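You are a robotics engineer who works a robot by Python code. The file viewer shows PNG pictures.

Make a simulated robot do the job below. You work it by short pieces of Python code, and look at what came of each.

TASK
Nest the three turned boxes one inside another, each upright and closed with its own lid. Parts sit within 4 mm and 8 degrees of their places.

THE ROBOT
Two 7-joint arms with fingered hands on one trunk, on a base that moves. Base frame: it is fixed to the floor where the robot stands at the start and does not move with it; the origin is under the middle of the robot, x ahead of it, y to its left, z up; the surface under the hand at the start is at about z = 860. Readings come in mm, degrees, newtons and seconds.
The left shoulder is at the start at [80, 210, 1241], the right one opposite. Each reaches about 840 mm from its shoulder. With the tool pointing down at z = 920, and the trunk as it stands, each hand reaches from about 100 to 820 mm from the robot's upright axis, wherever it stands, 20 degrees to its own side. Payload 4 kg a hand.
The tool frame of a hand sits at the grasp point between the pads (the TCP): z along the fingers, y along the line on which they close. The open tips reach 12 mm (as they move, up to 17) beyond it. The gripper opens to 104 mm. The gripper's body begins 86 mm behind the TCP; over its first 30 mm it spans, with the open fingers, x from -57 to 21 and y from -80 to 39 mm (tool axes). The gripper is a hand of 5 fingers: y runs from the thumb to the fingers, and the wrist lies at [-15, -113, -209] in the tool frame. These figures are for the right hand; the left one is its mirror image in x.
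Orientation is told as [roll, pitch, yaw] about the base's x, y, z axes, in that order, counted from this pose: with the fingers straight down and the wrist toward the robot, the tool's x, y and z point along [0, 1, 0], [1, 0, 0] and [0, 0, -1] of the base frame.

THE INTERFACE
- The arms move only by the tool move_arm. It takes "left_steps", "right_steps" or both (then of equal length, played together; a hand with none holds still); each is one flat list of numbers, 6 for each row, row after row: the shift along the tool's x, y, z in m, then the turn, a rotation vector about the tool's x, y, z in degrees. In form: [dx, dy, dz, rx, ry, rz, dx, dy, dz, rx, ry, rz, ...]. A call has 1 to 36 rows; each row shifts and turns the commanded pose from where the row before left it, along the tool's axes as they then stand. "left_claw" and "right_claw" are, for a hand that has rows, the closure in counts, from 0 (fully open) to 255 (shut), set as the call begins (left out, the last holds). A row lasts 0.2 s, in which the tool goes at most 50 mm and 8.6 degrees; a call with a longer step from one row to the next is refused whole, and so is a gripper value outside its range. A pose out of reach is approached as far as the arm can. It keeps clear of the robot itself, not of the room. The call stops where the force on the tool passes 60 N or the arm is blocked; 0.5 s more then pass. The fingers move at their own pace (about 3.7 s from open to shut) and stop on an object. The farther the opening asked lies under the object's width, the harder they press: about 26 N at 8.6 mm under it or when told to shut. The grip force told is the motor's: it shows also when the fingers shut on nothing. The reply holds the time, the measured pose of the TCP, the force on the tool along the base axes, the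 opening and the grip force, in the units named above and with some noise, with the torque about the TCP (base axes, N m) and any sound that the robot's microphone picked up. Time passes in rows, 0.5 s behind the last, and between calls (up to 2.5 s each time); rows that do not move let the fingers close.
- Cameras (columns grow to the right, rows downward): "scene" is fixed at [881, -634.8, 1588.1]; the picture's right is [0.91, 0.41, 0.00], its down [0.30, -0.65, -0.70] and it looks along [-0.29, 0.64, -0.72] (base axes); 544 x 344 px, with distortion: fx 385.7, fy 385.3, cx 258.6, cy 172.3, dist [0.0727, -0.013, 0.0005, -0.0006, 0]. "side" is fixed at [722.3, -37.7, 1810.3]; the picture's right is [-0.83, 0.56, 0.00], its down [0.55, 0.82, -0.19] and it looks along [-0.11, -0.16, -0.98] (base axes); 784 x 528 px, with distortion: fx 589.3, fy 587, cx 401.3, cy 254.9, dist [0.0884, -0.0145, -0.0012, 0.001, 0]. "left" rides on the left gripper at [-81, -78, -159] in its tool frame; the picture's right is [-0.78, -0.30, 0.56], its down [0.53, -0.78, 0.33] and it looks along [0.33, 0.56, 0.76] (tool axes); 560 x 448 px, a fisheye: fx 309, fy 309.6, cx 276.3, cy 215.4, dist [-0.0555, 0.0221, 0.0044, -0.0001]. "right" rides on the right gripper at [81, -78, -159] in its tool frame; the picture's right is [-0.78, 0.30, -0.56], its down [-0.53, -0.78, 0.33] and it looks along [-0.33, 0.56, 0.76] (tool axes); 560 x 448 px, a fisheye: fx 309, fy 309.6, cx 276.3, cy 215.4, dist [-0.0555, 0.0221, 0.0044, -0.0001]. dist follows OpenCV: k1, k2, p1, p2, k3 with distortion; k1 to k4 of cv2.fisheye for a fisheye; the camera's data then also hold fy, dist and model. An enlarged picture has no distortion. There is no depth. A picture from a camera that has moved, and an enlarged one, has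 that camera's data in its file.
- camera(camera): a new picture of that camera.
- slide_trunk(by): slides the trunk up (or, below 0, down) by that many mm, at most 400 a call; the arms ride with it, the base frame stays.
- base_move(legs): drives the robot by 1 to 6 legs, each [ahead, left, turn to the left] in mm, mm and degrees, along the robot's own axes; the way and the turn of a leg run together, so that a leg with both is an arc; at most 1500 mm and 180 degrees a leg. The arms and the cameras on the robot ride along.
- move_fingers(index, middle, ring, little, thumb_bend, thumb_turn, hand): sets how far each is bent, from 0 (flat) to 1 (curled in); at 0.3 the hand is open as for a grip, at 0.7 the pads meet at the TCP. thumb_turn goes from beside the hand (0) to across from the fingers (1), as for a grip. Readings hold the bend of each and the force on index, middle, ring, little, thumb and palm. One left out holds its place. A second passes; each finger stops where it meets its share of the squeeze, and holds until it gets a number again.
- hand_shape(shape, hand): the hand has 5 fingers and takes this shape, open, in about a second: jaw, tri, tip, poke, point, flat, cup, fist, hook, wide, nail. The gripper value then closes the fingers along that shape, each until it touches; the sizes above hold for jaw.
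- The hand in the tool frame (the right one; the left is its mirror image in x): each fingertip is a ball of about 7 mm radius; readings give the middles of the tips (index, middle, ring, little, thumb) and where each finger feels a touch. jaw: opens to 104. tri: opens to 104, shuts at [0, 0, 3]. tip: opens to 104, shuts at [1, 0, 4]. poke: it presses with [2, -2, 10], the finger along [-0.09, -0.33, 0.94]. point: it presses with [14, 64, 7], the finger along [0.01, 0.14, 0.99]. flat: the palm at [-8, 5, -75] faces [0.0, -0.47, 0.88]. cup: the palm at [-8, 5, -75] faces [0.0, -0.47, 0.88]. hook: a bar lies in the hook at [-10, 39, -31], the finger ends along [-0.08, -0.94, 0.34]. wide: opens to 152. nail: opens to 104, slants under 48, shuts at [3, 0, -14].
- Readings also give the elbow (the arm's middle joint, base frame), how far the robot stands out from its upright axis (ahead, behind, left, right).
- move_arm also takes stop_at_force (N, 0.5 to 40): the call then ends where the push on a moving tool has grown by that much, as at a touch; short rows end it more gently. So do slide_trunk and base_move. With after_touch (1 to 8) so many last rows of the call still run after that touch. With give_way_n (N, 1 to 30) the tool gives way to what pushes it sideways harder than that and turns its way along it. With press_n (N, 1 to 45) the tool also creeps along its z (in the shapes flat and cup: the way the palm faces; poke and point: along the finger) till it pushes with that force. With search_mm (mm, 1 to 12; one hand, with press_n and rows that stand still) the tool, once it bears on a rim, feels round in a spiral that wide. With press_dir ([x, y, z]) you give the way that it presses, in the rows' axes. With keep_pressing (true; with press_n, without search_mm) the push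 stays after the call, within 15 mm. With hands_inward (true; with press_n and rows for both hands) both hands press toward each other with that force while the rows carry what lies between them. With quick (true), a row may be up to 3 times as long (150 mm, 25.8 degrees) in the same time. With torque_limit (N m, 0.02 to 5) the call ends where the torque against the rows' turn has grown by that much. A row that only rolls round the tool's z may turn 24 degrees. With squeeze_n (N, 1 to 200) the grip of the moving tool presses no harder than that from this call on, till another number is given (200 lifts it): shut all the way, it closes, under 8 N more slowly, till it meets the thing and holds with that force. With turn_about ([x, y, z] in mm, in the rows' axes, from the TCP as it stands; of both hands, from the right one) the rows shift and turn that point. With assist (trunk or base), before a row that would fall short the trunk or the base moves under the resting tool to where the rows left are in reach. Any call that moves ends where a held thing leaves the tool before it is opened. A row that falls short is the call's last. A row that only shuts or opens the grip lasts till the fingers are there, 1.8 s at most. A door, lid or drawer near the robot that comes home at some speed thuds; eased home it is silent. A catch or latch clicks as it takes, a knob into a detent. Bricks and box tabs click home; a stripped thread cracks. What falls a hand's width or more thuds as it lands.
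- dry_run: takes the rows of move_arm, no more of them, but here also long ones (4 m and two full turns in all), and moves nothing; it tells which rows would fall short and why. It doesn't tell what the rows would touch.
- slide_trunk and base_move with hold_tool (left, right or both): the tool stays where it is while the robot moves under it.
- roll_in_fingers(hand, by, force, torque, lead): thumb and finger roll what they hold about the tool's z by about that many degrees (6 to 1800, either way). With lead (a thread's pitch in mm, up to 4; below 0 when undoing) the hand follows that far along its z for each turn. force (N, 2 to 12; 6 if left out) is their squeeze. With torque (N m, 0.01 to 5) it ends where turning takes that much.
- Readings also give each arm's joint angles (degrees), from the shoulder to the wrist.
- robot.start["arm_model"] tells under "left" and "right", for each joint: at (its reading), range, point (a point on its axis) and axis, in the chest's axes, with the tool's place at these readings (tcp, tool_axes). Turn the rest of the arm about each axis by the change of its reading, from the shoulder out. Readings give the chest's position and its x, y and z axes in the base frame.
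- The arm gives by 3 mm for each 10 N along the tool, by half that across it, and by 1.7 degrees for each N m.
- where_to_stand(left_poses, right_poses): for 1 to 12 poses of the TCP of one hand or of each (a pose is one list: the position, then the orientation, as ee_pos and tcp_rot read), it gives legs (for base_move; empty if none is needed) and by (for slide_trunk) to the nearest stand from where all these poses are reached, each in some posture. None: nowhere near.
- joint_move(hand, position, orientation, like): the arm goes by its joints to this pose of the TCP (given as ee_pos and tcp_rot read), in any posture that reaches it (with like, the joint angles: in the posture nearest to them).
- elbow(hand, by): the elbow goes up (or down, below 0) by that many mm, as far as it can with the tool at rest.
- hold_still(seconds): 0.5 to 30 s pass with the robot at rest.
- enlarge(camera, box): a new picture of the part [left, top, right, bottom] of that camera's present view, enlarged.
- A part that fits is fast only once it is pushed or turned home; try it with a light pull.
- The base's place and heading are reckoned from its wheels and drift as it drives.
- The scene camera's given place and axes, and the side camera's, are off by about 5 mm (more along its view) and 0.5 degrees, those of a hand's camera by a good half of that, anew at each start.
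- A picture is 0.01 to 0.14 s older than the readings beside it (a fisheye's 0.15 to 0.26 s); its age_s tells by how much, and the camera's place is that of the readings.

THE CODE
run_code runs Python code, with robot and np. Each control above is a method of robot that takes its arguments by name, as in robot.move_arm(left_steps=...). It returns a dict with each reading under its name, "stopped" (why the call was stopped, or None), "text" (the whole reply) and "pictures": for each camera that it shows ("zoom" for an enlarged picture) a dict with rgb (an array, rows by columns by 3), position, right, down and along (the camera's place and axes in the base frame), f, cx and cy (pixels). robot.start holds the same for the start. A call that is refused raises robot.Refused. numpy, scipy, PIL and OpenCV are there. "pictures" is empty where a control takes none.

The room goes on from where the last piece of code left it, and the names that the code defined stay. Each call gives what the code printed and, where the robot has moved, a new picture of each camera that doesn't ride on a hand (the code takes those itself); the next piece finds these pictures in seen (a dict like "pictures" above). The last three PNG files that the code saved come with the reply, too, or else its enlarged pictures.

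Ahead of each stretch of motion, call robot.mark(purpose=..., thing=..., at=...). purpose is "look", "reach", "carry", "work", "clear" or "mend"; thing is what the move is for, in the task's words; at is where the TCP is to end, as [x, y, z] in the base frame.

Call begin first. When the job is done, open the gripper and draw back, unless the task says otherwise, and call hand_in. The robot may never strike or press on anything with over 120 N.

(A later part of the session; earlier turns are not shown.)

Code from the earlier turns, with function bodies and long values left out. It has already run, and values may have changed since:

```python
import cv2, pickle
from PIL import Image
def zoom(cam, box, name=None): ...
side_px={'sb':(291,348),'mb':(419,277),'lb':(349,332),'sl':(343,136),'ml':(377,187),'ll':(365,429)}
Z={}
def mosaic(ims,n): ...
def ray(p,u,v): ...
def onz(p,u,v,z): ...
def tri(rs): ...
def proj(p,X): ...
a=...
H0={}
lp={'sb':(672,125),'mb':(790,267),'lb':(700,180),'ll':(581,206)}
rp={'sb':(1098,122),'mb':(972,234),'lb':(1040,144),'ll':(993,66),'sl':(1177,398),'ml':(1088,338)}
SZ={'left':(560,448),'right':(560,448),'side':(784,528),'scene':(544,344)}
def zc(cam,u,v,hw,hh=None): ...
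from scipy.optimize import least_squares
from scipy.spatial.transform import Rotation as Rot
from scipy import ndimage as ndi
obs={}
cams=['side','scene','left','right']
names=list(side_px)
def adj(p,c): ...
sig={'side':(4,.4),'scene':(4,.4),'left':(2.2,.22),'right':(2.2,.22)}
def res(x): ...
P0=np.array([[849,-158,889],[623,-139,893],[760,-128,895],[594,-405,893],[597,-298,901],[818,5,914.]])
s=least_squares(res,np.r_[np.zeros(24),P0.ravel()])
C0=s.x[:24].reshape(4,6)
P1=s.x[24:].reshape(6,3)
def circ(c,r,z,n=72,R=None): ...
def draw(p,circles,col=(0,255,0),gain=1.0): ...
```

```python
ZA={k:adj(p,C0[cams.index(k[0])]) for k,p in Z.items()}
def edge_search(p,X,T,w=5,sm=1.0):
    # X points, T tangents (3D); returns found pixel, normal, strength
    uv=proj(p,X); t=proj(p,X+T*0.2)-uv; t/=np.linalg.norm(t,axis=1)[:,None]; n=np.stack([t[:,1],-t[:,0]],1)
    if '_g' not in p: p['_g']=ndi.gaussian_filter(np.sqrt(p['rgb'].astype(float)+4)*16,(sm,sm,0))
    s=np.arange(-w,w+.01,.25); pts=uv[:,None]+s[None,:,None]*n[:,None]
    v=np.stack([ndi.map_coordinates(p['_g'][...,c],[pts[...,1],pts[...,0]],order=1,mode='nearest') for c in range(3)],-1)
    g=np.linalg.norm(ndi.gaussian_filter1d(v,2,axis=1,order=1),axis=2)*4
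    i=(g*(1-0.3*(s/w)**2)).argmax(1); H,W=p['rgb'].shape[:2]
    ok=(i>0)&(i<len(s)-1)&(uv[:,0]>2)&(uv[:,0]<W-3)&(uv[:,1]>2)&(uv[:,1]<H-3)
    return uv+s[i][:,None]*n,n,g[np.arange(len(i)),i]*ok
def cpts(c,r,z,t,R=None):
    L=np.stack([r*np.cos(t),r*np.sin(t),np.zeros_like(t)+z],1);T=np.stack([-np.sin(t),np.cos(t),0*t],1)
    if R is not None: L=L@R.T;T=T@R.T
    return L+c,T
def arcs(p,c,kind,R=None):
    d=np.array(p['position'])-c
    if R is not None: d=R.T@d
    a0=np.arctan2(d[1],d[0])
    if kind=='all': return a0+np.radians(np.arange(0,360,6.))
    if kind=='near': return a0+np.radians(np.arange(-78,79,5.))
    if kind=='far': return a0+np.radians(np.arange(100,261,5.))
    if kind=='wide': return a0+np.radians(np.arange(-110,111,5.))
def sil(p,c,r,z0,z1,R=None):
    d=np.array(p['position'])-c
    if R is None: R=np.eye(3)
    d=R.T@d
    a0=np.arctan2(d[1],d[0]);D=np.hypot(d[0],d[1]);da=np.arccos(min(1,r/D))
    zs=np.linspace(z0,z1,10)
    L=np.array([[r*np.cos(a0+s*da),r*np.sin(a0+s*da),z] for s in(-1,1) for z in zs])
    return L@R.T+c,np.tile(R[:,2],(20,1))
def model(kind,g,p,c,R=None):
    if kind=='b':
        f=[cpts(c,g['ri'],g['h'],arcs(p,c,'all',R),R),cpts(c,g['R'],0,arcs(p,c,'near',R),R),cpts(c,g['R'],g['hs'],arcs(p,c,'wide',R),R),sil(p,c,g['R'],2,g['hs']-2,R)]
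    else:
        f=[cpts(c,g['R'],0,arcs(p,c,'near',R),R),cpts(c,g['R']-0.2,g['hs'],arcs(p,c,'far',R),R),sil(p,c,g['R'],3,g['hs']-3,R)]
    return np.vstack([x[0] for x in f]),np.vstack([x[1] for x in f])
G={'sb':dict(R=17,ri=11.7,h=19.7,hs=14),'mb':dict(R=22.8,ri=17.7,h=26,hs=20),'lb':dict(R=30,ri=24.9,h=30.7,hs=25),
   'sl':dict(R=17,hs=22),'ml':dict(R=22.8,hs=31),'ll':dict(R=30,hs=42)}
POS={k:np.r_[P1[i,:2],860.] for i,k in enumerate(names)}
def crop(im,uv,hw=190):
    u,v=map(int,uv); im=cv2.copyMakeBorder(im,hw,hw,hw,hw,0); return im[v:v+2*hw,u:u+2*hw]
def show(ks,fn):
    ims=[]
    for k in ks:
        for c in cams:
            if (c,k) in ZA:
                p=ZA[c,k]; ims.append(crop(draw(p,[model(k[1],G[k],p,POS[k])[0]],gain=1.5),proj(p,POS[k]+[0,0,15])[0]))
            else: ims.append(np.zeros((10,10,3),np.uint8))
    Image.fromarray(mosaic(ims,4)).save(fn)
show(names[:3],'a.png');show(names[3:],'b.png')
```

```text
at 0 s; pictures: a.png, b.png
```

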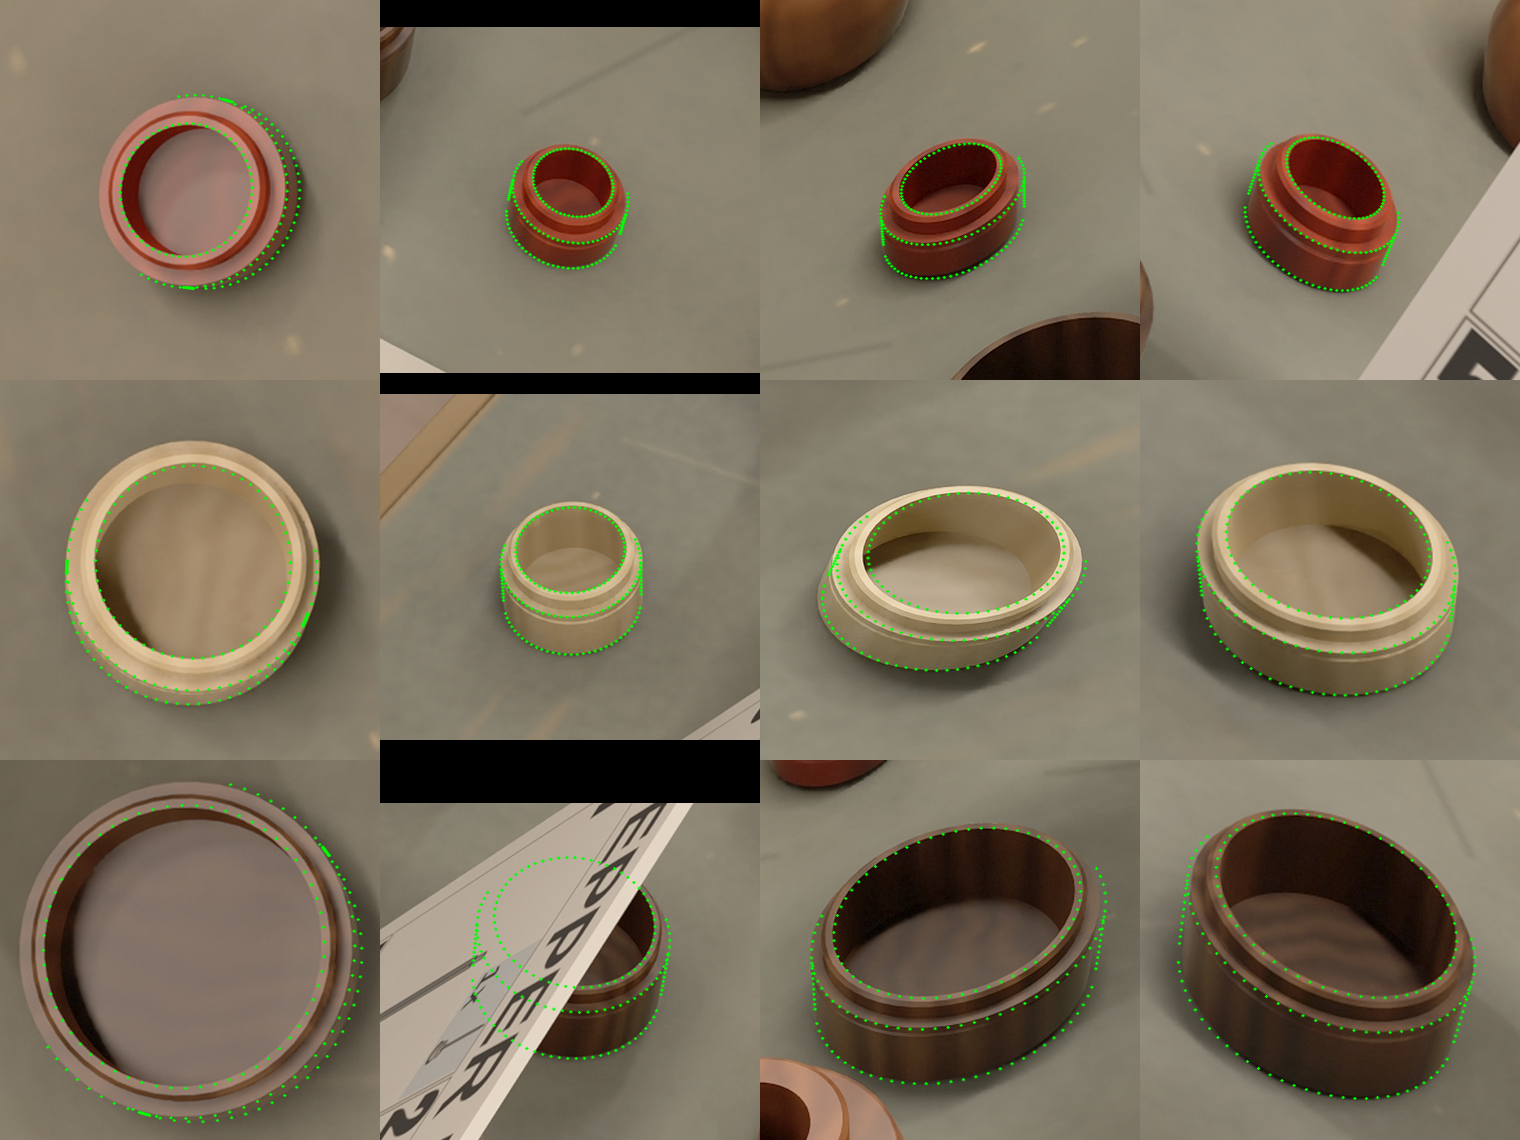

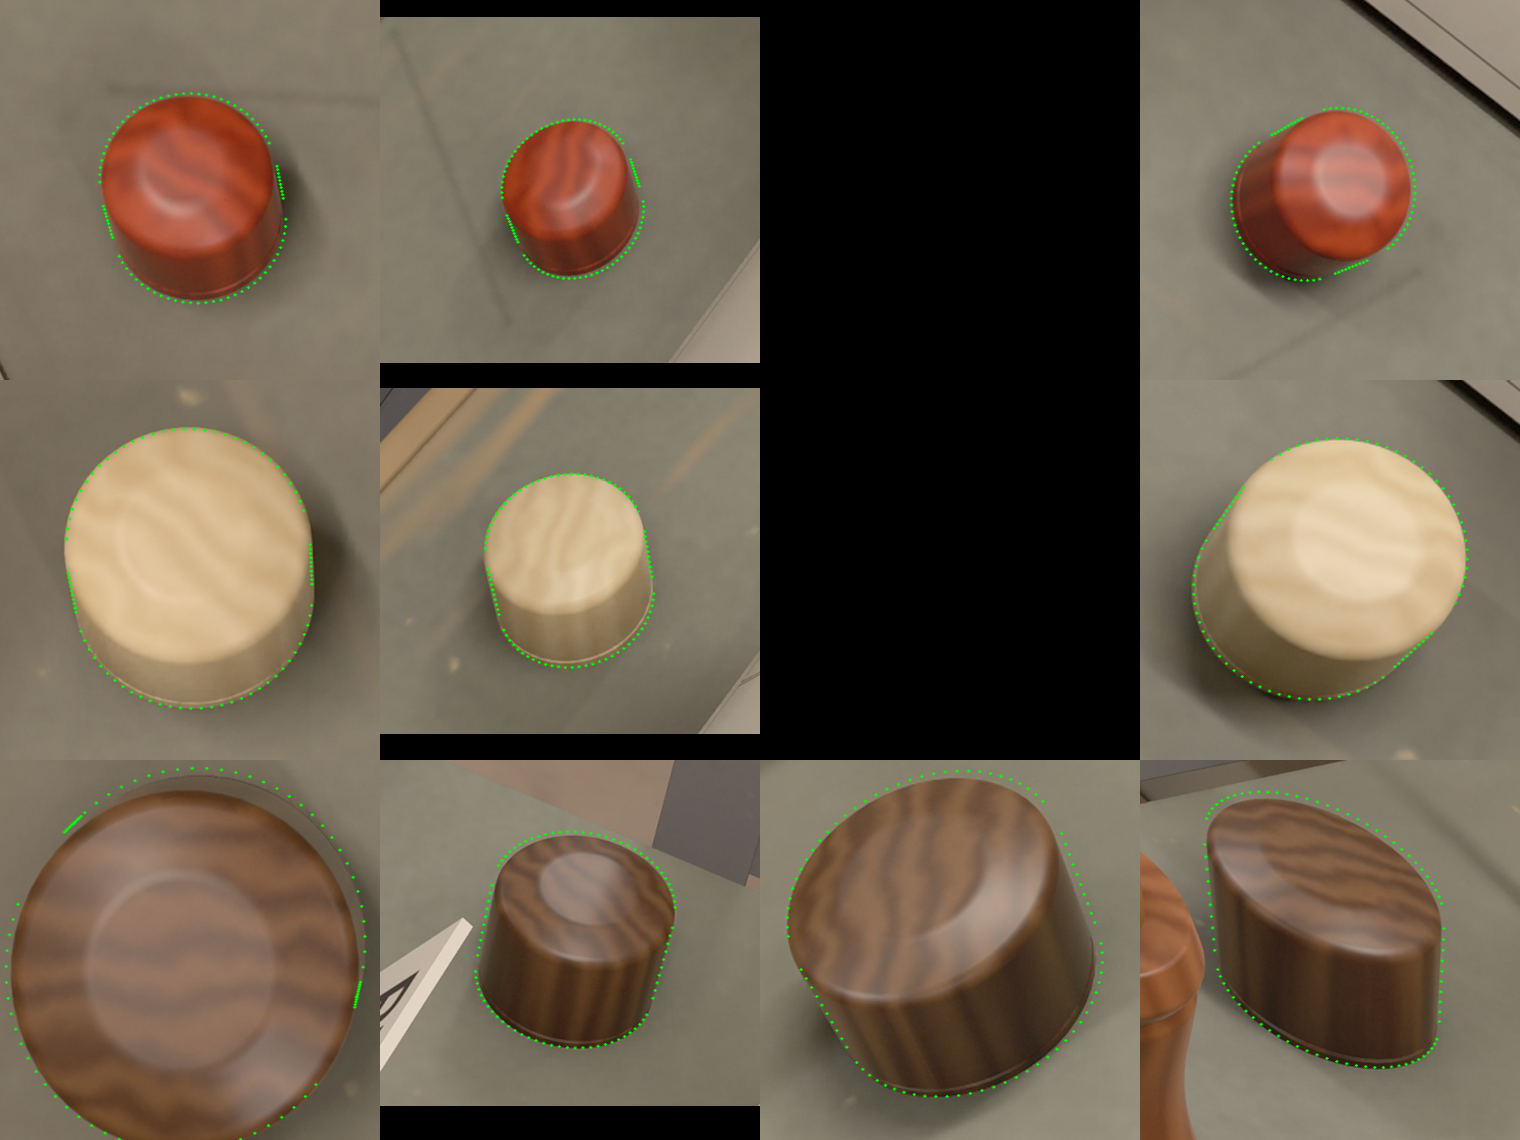

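```python
keys=[k for k in Z if k!=('scene','lb')]
gp=[(k,n) for k in names for n in G[k] if not(k[1]=='l' and n=='R')]
def unpack(x):
    C=x[:24].reshape(4,6); zt=x[24]; P={k:np.r_[x[25+2*i:27+2*i],zt] for i,k in enumerate(names)}
    g={k:{} for k in names}
    for (k,n),v in zip(gp,x[37:]): g[k][n]=v
    for s_ in 'sml': g[s_+'l']['R']=g[s_+'b']['R']
    return C,P,g
x=np.r_[C0.ravel(),860,P1[:,:2].ravel(),[G[k][n] for k,n in gp]]
for w in (7,5,3,3):
    C,P,g=unpack(x);E={}
    for c,k in keys:
        p=adj(Z[c,k],C[cams.index(c)]);X,T=model(k[1],g[k],p,P[k]);E[c,k]=edge_search(p,X,T,w);Z[c,k]['_g']=p['_g']
    def res(x):
        C,P,g=unpack(x);r=[]
        for c,k in keys:
            p=adj(Z[c,k],C[cams.index(c)]);X,T=model(k[1],g[k],p,P[k]);e,n,st=E[c,k]
            r.append(((proj(p,X)-e)*n).sum(1)*np.clip(st/10,0,1))
        for i,c in enumerate(cams): r+= [C[i,:3]/sig[c][0]*1,C[i,3:]/sig[c][1]*1]
        return np.concatenate(r)
    s=least_squares(res,x,loss='soft_l1',f_scale=1);x=s.x;print(w,np.sqrt(np.mean(s.fun**2)))
C1,POS,G=unpack(x);print(C1);print(POS);print({k:{n:round(float(v),2) for n,v in g.items()} for k,g in G.items()})
ZA={k:adj(p,C1[cams.index(k[0])]) for k,p in Z.items()}
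F={'side':adj(robot.start['pictures']['side'],C1[0]),'scene':adj(robot.start['pictures']['scene'],C1[1]),'left':adj(H0['left'],C1[2]),'right':adj(H0['right'],C1[3])}
L=lambda u,v:ray(F['left'],u/1.5,v/1.5); Rr=lambda u,v:ray(F['right'],u/1.5-560,v/1.5); S=lambda u,v:ray(F['side'],u,v); Sc=lambda u,v:ray(F['scene'],u,v)
print('sign top L',tri([S(247,280),Sc(331,191),Rr(1232,3)]))
print('sign bot L',tri([S(373,263),L(800,208),Rr(1044,241)]))
print('sign foot back L',tri([S(266,315),L(705,102),Sc(333,285)]))
print('sign bot R',onz(F['side'],268,48,862))
print('sign top R',onz(F['right'],1521/1.5-560,305/1.5,1085))
print('mill top',tri([S(431,355),Sc(290,152),L(668,216),Rr(943,60)]))
print('shaft top',tri([S(271,445),Sc(397,172),L(528,42)]))
print('knob',tri([S(222,370),Sc(387,273),L(632,60)]))
print('table corner',tri([S(537,401),Sc(279,146),L(612,455)]), onz(F['side'],380,90,860), onz(F['side'],285,527,860))
print('ring',onz(F['side'],331,78,868))
Image.fromarray(cv2.resize(F['side']['rgb'],None,fx=2,fy=2,interpolation=cv2.INTER_CUBIC)).save('a.png')
Image.fromarray(cv2.resize(F['scene']['rgb'],None,fx=2.5,fy=2.5,interpolation=cv2.INTER_CUBIC)).save('b.png')
```

```text
7 1.411335305481725
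5 0.8270562581820969
3 0.5547227785441585
3 0.5547588661033279
[[-1.54  5.33 -2.98 -0.13 -0.05  0.35]
 [-2.53 -1.26  3.49 -0.24 -0.24  0.34]
 [ 3.42 -0.11  0.24 -0.12  0.13 -0.12]
 [-0.82 -0.51 -0.32  0.07 -0.32  0.06]]
{'sb': array([ 848.38, -155.7 ,  859.38]), 'mb': array([ 619.49, -137.88,  859.38]), 'lb': array([ 759.04, -124.67,  859.38]), 'sl': array([ 592.19, -407.65,  859.38]), 'ml': array([ 594.17, -299.49,  859.38]), 'll': array([816.03,   9.49, 859.38])}
{'sb': {'R': 16.48, 'ri': 11.44, 'h': 21.22, 'hs': 15.02}, 'mb': {'R': 23.05, 'ri': 17.98, 'h': 25.99, 'hs': 19.82}, 'lb': {'R': 29.49, 'ri': 24.5, 'h': 31.69, 'hs': 25.41}, 'sl': {'hs': 21.17, 'R': 16.48}, 'ml': {'hs': 29.67, 'R': 23.05}, 'll': {'hs': 41.28, 'R': 29.49}}
sign top L (array([ 814.68, -217.54, 1124.43]), [np.float64(0.8479498171804248), np.float64(1.3534076086708584), np.float64(1.3228237021698488)])
sign bot L (array([ 666.32, -202.86,  861.47]), [np.float64(2.2047618115309318), np.float64(1.702546141070751), np.float64(0.7209136119629945)])
sign foot back L (array([ 856.1 , -223.54,  862.6 ]), [np.float64(0.6320940790097804), np.float64(0.4143432782153846), np.float64(0.8718193151831494)])
sign bot R [ 612.71 -618.38  862.  ]
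sign top R [ 850.64 -725.94 1085.  ]
mill top (array([678.05, -27.43, 997.09]), [np.float64(0.6197144956052508), np.float64(0.23347764445269864), np.float64(0.6803928873779889), np.float64(0.4035931388462886)])
shaft top (array([ 904.58,  -45.45, 1047.07]), [np.float64(0.2842792431875442), np.float64(0.30394526719058773), np.float64(0.41436539253941296)])
knob (array([ 945.24, -179.7 ,  908.17]), [np.float64(0.6920834122934113), np.float64(0.4257507625814617), np.float64(0.3843903926266857)])
table corner (array([577.64, 124.99, 850.95]), [np.float64(6.156832461127841), np.float64(14.990678678418112), np.float64(9.039559850841012)]) [ 492.31 -449.02  860.  ] [990.87  61.79 860.  ]
ring [ 552.33 -509.66  868.  ]
at 0 s; pictures: a.png, b.png
```

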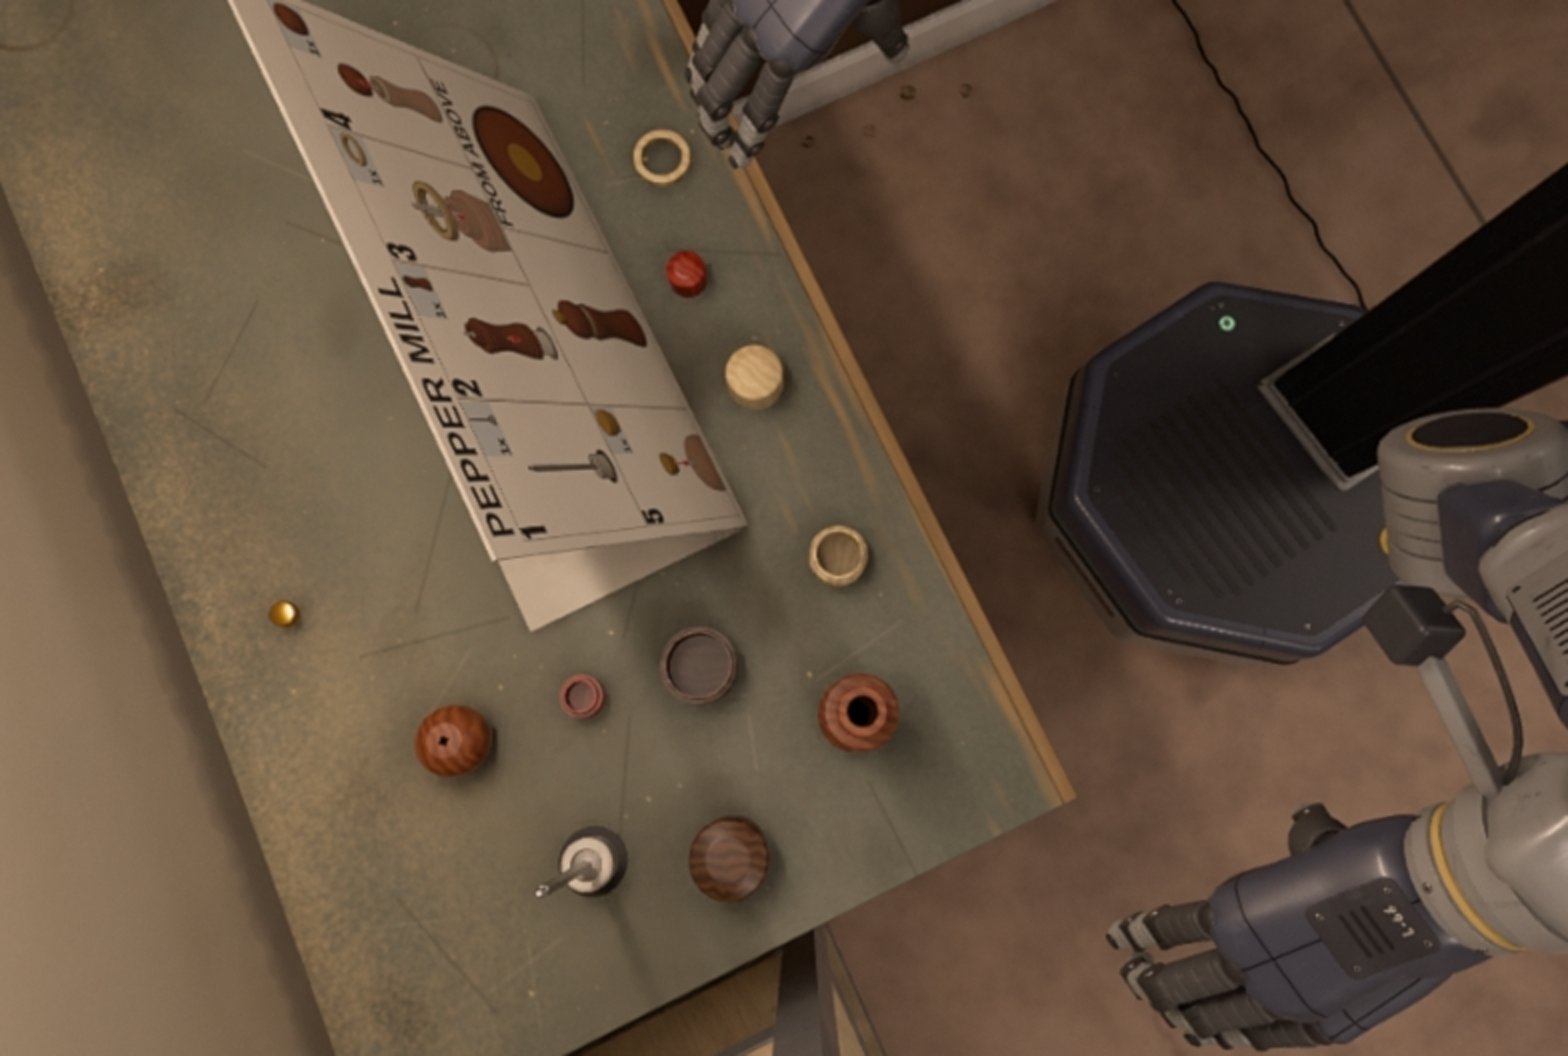

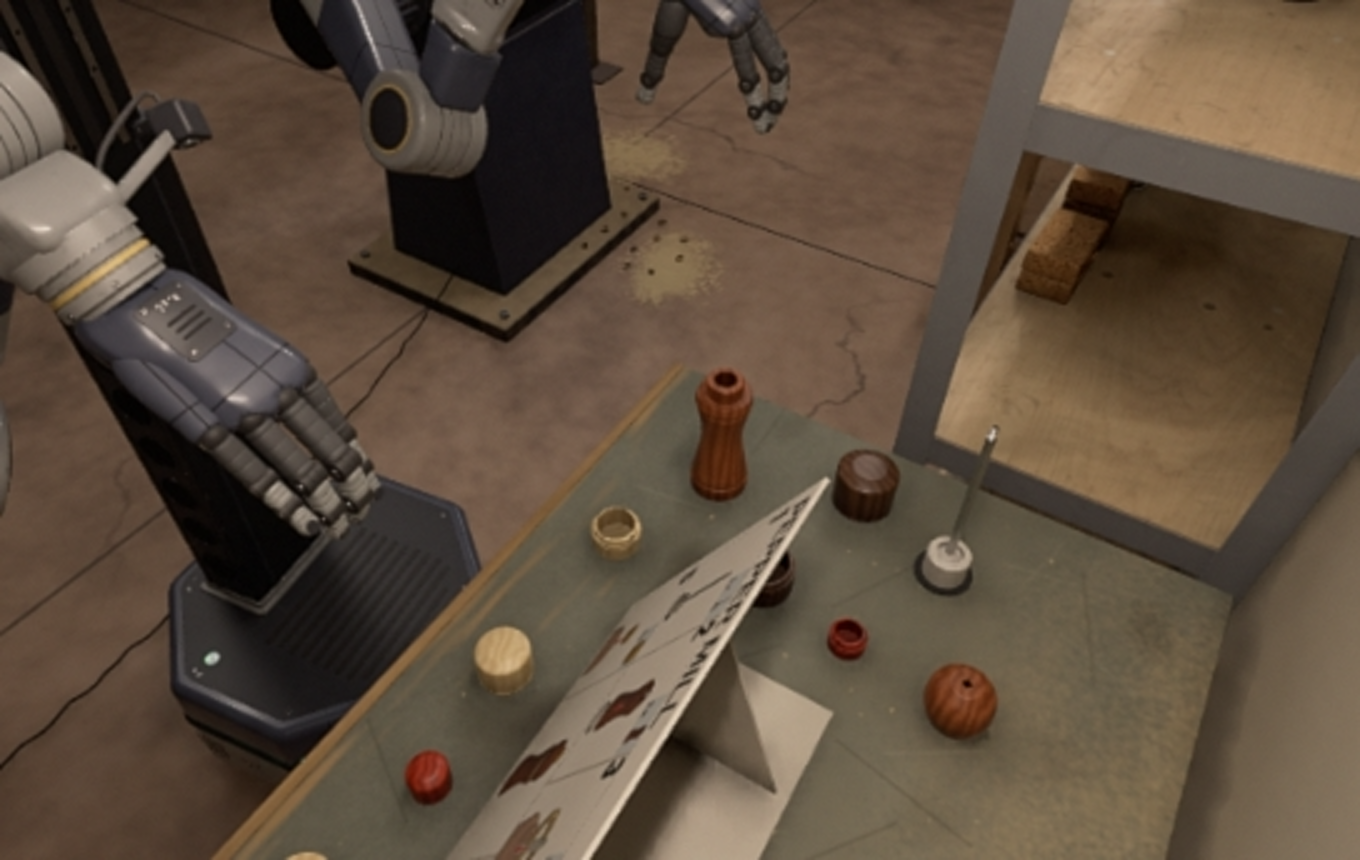

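```python
def h2(r): 
    o,d=r; return o[:2],d[:2]/np.linalg.norm(d[:2]),np.degrees(np.arctan2(d[1],d[0]))
def x2(r1,r2):
    o1,d1,_=h2(r1);o2,d2,_=h2(r2);t=np.linalg.solve(np.c_[d1,-d2],o2-o1);return o1+t[0]*d1
print([h2(Sc(u/2.5,v/2.5))[2] for u,v in[(1015,0),(895,450),(1073,0),(935,435)]])
print([h2(L(u,v))[2] for u,v in[(100,0),(470,290),(175,0),(495,255),(550,340)]])
print('post',x2(Sc(895/2.5,450/2.5),L(470,290)),x2(Sc(935/2.5,435/2.5),L(495,255)))
print('post side',[onz(F['side'],u,v,z) for u,v,z in[(392,475,800),(408,468,800),(389,515,1200),(415,505,1200)]])
print('base front',onz(F['side'],520,250,100),onz(F['side'],575,320,100),onz(F['side'],535,185,100))
print('table corner',onz(F['side'],537,401,860))
R0=np.array([[0,1,0],[1,0,0],[0,0,-1.]]).T
def Rof(rpy): return Rot.from_euler('xyz',rpy,degrees=True).as_matrix()@R0
AM=robot.start['arm_model']
def fk(h,q):
    m=AM[h];R=np.eye(3);t=np.zeros(3);pts=[]
    for i in range(7):
        p=np.array(m['point'][i]);pts.append(R@p+t)
        Ri=Rot.from_rotvec(np.array(m['axis'][i])*np.radians(q[i]-m['at'][i])).as_matrix()
        t=R@(p-Ri@p)+t;R=R@Ri
    return R@np.array(m['tcp'])+t,R@np.array(m['tool_axes']).T,np.array(pts)
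def ik(h,pos,rpy,base,q0=None):
    Rb=Rot.from_euler('z',base[3],degrees=True).as_matrix();pb=np.array(base[:3])
    p=Rb.T@(np.array(pos)-pb);Rt=Rb.T@Rof(rpy);q0=np.array(AM[h]['at'] if q0 is None else q0);rg=np.array(AM[h]['range'])
    def f(q):
        a,b,_=fk(h,q);return np.r_[a-p,300*Rot.from_matrix(b@Rt.T).as_rotvec(),0.02*(q-q0)]
    s=least_squares(f,q0,bounds=(rg[:,0],rg[:,1]));pts=fk(h,s.x)[2]@Rb.T+pb
    return s.x,np.linalg.norm(s.fun[:6]),pts[3],pts[5]
RP=[[592,-408,875,0,0,-10],[848,-156,890,0,0,-20],[619,-138,895,0,0,-10],[594,-299,880,0,0,-10],[759,-125,905,0,0,-10]]
LP=[[816,10,885,0,0,-15],[759,-125,910,0,0,-15]]
print(robot.where_to_stand(right_poses=RP,left_poses=LP)['text'])
print(robot.where_to_stand(right_poses=RP)['text'])
for b in ([150,0,1240,5],[140,0,1240,0]):
    print(b)
    for h,PP in(('right',RP),('left',LP)):
        for p in PP: print(h,*ik(h,p[:3],p[3:],b))
```

```text
[np.float64(94.3104902863641), np.float64(93.90267746368511), np.float64(91.46942296172604), np.float64(91.29722866387313)]
[np.float64(18.38274582647892), np.float64(19.311035084240565), np.float64(13.589248033717661), np.float64(10.582400110604288), np.float64(15.244285478221284)]
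post [822.91 178.33] [861.06 132.96]
post side [array([826.41,  97.13, 800.  ]), array([799.1 , 102.48, 800.  ]), array([ 806.31,   73.89, 1200.  ]), array([ 780.72,   80.21, 1200.  ])]
base front [ 241.4  -130.86  100.  ] [231.03 122.07 100.  ] [  88.38 -269.12  100.  ]
table corner [573.12 121.74 860.  ]
legs: [[225.0, 0.0, 0.0]]
by: 0.0
legs: [[225.0, 0.0, 0.0]]
by: 0.0
[150, 0, 1240, 5]
right [ 70.07  13.24 -27.95 102.12  21.68 -79.92 -23.15] 0.011244502064139838 [ 258.39 -252.02  944.61] [ 477.71 -403.09 1084.23]
right [ 17.41  54.13 -47.97  53.93  10.47 -69.56  48.35] 0.01314717577101766 [ 471.37 -266.34 1054.63] [ 736.29 -131.25 1099.21]
right [ 41.43  11.7  -56.71 112.13  -9.04 -86.85  30.46] 0.01746170786517662 [ 275.5  -244.57  944.73] [ 504.72 -133.03 1104.22]
right [ 55.79   2.44 -29.98 113.64   7.59 -79.43  -9.35] 0.014587044109956999 [ 234.57 -204.18  940.11] [ 479.72 -294.08 1089.23]
right [ 26.11  41.52 -51.8   81.72   8.34 -79.8   41.85] 0.009261741550764518 [ 416.17 -284.29 1008.34] [ 644.7  -120.02 1114.21]
left [-35.    57.09  34.96  40.87 -23.69 -55.74  -8.52] 0.012376380889095727 [ 412.89   85.75 1064.07] [ 710.3    53.85 1094.25]
left [-48.7   59.23  29.13  40.17 -32.03 -59.18  11.98] 0.014032382099004946 [ 381.4    38.21 1072.31] [ 653.31  -81.14 1119.26]
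[140, 0, 1240, 0]
right [ 65.83  17.59 -35.36  98.51  21.61 -77.33 -16.51] 0.010467305106598435 [ 237.44 -282.16  949.83] [ 477.71 -403.08 1084.23]
right [  7.84  59.57 -48.16  42.71  13.37 -64.7   48.37] 0.01791923172830018 [ 464.38 -257.88 1077.87] [ 736.28 -131.25 1099.21]
right [ 36.47  21.77 -62.19 106.32  -3.04 -87.    38.49] 0.014132506566378749 [ 289.18 -284.11  958.82] [ 504.71 -133.03 1104.21]
right [ 53.87   8.33 -39.08 109.08   7.42 -78.66  -2.36] 0.013947788888910134 [ 223.63 -239.01  941.57] [ 479.72 -294.07 1089.23]
right [ 17.58  46.31 -51.33  73.97  10.74 -76.71  42.94] 0.009664905341822235 [ 410.82 -286.61 1024.93] [ 644.69 -120.02 1114.21]
left [-31.35  55.11  36.22  45.2  -23.06 -57.43 -10.08] 0.010558318108970744 [ 413.08   77.92 1056.01] [ 710.3    53.85 1094.25]
left [-45.21  57.06  30.33  44.78 -31.61 -60.82  10.46] 0.011802868226544272 [ 380.53   32.12 1063.16] [ 653.31  -81.14 1119.26]
at 0 s; pictures: scene, side
```

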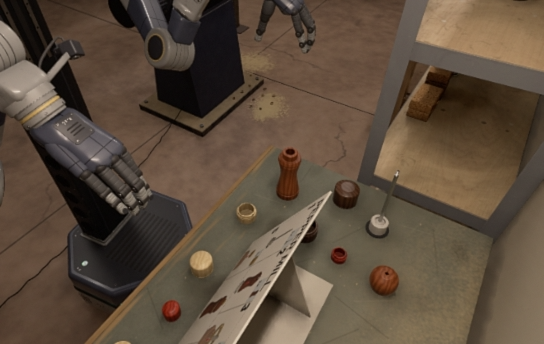

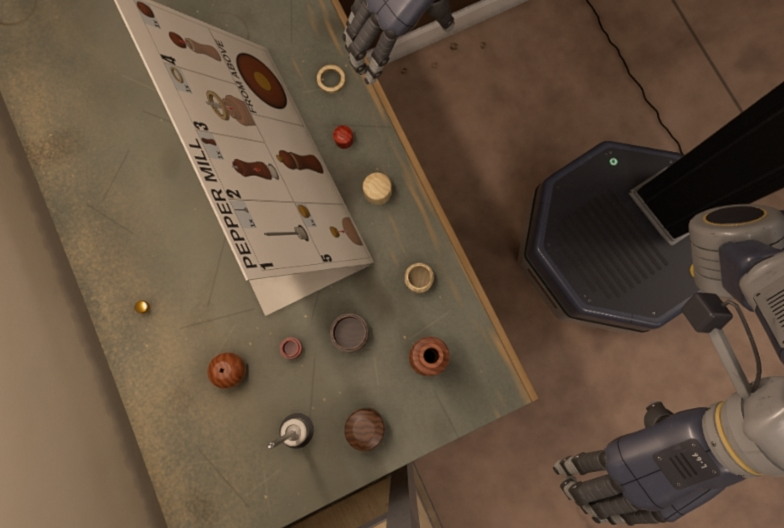

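```python
def brief(r,h='right'):
    print('stopped:',r['stopped'],'t',r['clock'])
    for k in r:
        if k.startswith(h) or k in('robot x, y, heading','chest position') or not(k.startswith('left') or k in('stopped','text','clock','pictures','stands out','chest axes','trunk travel left (down, up)')): print(' ',k,r[k])
robot.mark(purpose='reach',thing='lid of the small box',at=[592,-407,879])
r=robot.base_move(legs=[[145,0,6]]);print(r['text'])
r=robot.hand_shape(shape='tri',hand='right');brief(r)
```

```text
clock: 2.0
left_ee_pos: [701.1, 218.9, 1153.3]
left_tcp_rot: [0.1, 0.3, 6.3]
left_contact_force: [1.5, -0.3, 0.2]
left_wrist_torque: [-0.02, 0.02, -0.02]
left_opening: 103.6
left_grip_force: 0.1
left_shape: jaw
left_bend: [0.3, 0.3, 0.3, 0.3, 0.3, 0.97]
left_finger forces: [0.0, 0.0, 0.0, 0.0, 0.0, 0.0]
left_fingertips: [[-5.8, 58.5, 2.4], [11.1, 58.5, 4.2], [27.8, 59.9, 0.3], [42.6, 57.0, -18.7], [-0.6, -58.9, 2.1]]
left_joint angles: [-29.0, 69.6, 30.9, 88.2, -34.7, -108.1, -17.7]
left_elbow: [449.9, 111.4, 1119.3]
right_ee_pos: [676.7, -290.5, 1130.7]
right_tcp_rot: [0.1, 0.2, 6.4]
right_contact_force: [0.8, 0.6, 0.3]
right_wrist_torque: [0.01, 0.0, -0.06]
right_opening: 103.3
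right_grip_force: 0.1
right_shape: jaw
right_bend: [0.3, 0.3, 0.3, 0.3, 0.3, 0.97]
right_finger forces: [0.0, 0.0, 0.0, 0.0, 0.0, 0.1]
right_fingertips: [[6.1, 57.7, 2.2], [-11.0, 58.9, 3.6], [-28.3, 57.9, 0.5], [-43.1, 56.7, -19.3], [-0.4, -58.6, 1.5]]
right_joint angles: [51.9, 62.5, -30.7, 100.1, 46.4, -109.8, 7.7]
right_elbow: [417.5, -379.9, 1085.1]
trunk travel left (down, up): [-616.0, 224.0]
robot x, y, heading: [142.6, 6.8, 6.3]
stands out: [655.0, 270.0, 296.0, 488.0]
chest position: [147.4, 6.7, 1240.9]
chest axes: [[0.9939, 0.1102, -0.0042], [-0.1102, 0.9939, 0.0011], [0.0043, -0.0006, 1.0]]
stopped: None t 2.9
  right_ee_pos [674.8, -288.8, 1132.4]
  right_tcp_rot [0.2, 0.1, 6.3]
  right_contact_force [-0.2, 0.6, -0.3]
  right_wrist_torque [0.0, 0.0, -0.02]
  right_opening 102.1
  right_grip_force 0.0
  right_shape tri
  right_bend [0.31, 0.3, 0.93, 0.92, 0.3, 0.97]
  right_finger forces [0.0, 0.1, 0.0, 0.0, 0.0, 0.0]
  right_fingertips [[7.3, 57.9, 3.3], [-8.9, 59.3, 3.6], [-24.8, -8.1, -52.6], [-36.0, -8.8, -55.0], [-0.4, -58.6, 1.5]]
  right_joint angles [51.9, 62.4, -30.7, 100.3, 46.4, -109.8, 7.7]
  right_elbow [417.5, -379.9, 1085.1]
  robot x, y, heading [142.6, 6.8, 6.3]
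  chest position [145.5, 5.9, 1240.8]
at 3 s; pictures: scene, side
```

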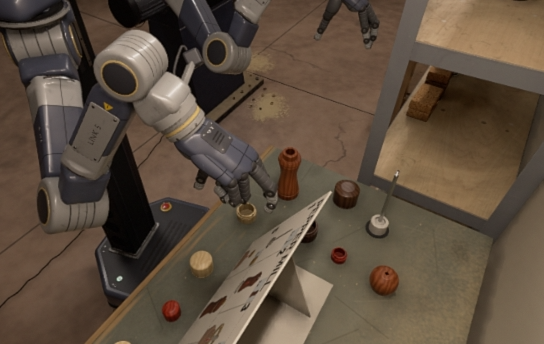

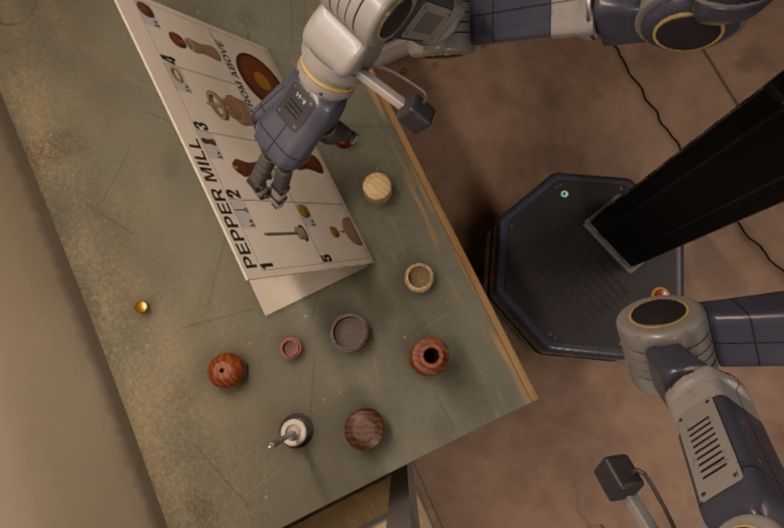

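```python
from scipy.interpolate import PchipInterpolator, CubicSpline
VIEWS=[]
def snap(ks,pos=None,cam='right'):
    r=robot.camera(camera=cam);f=r['pictures'][cam];out={'full':f,'pos':np.array(LAST['right_ee_pos']),'rpy':np.array(LAST['right_tcp_rot'])}
    for k in ks:
        c=(pos or {}).get(k,POS[k]);g=G[k]
        uv=proj(f,np.vstack([circ(c,g['R']+8,-3),circ(c,g['R']+8,g['hs']+10)]));lo=uv.min(0);hi=uv.max(0);m=(lo+hi)/2
        W,H=SZ[cam]
        if 10<m[0]<W-10 and 10<m[1]<H-10: out[k]=zc(cam,m[0],m[1],max(28,(hi-lo).max()/2))
    if cam=='right': VIEWS.append(out)
    return out
def rows_from(poses,p0,R_0):
    rows=[];p=np.array(p0,float);R=R_0
    for q,Rq in poses:
        rows+=list(R.T@(q-p)/1000)+list(np.degrees(Rot.from_matrix(R.T@Rq).as_rotvec()));p,R=q,Rq
    return [float(v) for v in rows]
def path(wps,step=34,n=None,hold=0):
    # wps: [x,y,z,roll,pitch,yaw]; smooth curve from the present pose
    W=np.array([list(LAST['right_ee_pos'])+list(LAST['right_tcp_rot'])]+[list(w) for w in wps],float)
    d=np.r_[0,np.cumsum(np.maximum(np.linalg.norm(np.diff(W[:,:3],axis=0),axis=1),5*np.linalg.norm(np.diff(W[:,3:],axis=0),axis=1))+1e-6)]
    f=PchipInterpolator(d,W)
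    n=n or max(2,int(np.ceil(d[-1]/step))+2)
    v=np.minimum(1,np.minimum(np.arange(n)+.7,n-np.arange(n)-.5)/2.6);s=np.cumsum(v)/v.sum()*d[-1]
    Q=f(s)
    return rows_from([(q[:3],Rof(q[3:])) for q in Q],W[0,:3],Rof(W[0,3:]))+[0.]*6*hold,Q
def go(wps,step=34,n=None,hold=0,**kw):
    global LAST
    rows,Q=path(wps,step,n,hold)
    LAST=robot.move_arm(right_steps=rows,**kw);brief(LAST);return LAST
def claw(o): return int(round(255*(1-o/104)))
LAST=r
v=snap(names);print(v.keys())
Image.fromarray(mosaic([v[k]['rgb'] for k in v if k not in('pos','rpy')],4)).save('a.png')
wp=[[600,-398,985,0,0,-6],[592,-407,925,0,0,-7]]
rows,Q=path(wp);print(Q);d=robot.dry_run(right_steps=rows);print(d['text'])
```

```text
dict_keys(['full', 'pos', 'rpy', 'sb', 'mb', 'lb', 'sl', 'ml', 'll'])
[[ 669.71 -296.53 1127.16    0.18    0.09    5.43]
 [ 657.98 -314.3  1113.65    0.15    0.07    3.42]
 [ 641.81 -338.67 1090.99    0.1     0.05    0.67]
 [ 627.82 -359.47 1066.23    0.06    0.03   -1.67]
 [ 616.07 -376.5  1039.72    0.03    0.01   -3.59]
 [ 606.63 -389.58 1011.78    0.01    0.     -5.06]
 [ 599.55 -398.54  982.76    0.      0.     -6.06]
 [ 594.6  -404.39  951.75    0.      0.     -6.71]
 [ 592.52 -406.58  931.75    0.      0.     -6.95]
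 [ 592.   -407.    925.      0.      0.     -7.  ]]
every row is in reach
right fingertips at the last pose, as now bent (base frame): [[650.0, -406.0, 923.0], [649.0, -423.0, 922.0], [581.0, -431.0, 978.0], [578.0, -441.0, 981.0], [533.0, -400.0, 924.0]]
at 3 s; pictures: scene, side
```

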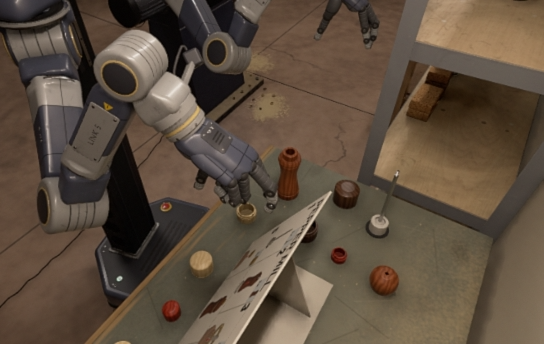

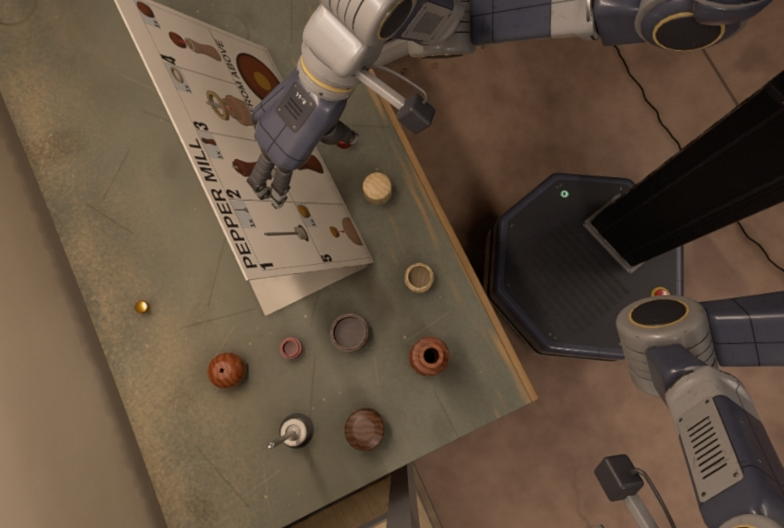

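```python
robot.mark(purpose='reach',thing='lid of the small box',at=[592,-407,879])
r=go([[598,-398,985,0,0,-6],[591,-407,915,0,0,-7]],right_claw=claw(54))
v=snap(names);print(v.keys())
Image.fromarray(mosaic([draw(v[k],[model(k[1],G[k],v[k],POS[k])[0]]) if k!='full' else v[k]['rgb'] for k in v if k not in('pos','rpy')],3)).save('a.png')
v=VIEWS[0]
Image.fromarray(mosaic([draw(v[k],[model(k[1],G[k],v[k],POS[k])[0]]) for k in v if k not in('pos','rpy','full')],3)).save('b.png')
```

```text
stopped: None t 6.0
  right_ee_pos [591.3, -406.1, 916.5]
  right_tcp_rot [-0.3, -0.2, -6.8]
  right_contact_force [0.4, -0.7, -0.5]
  right_wrist_torque [0.0, -0.01, -0.04]
  right_opening 52.7
  right_grip_force 0.1
  right_shape tri
  right_bend [0.49, 0.5, 0.95, 0.96, 0.5, 1.0]
  right_finger forces [0.0, 0.0, 0.1, 0.0, 0.0, 0.0]
  right_fingertips [[8.6, 34.1, 4.5], [-9.6, 33.9, 4.6], [-24.9, -6.9, -55.0], [-36.3, -9.4, -61.9], [0.1, -33.5, 3.3]]
  right_joint angles [85.8, 22.6, -44.5, 105.0, 30.5, -84.9, -18.2]
  right_elbow [252.2, -295.4, 957.1]
  right joints allow a turn about the tool's z of [90.0, -180.0]
  robot x, y, heading [142.6, 6.8, 6.3]
  chest position [145.1, 5.9, 1240.4]
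dict_keys(['full', 'pos', 'rpy', 'sl', 'ml'])
at 6 s; pictures: scene, side, a.png, b.png
```

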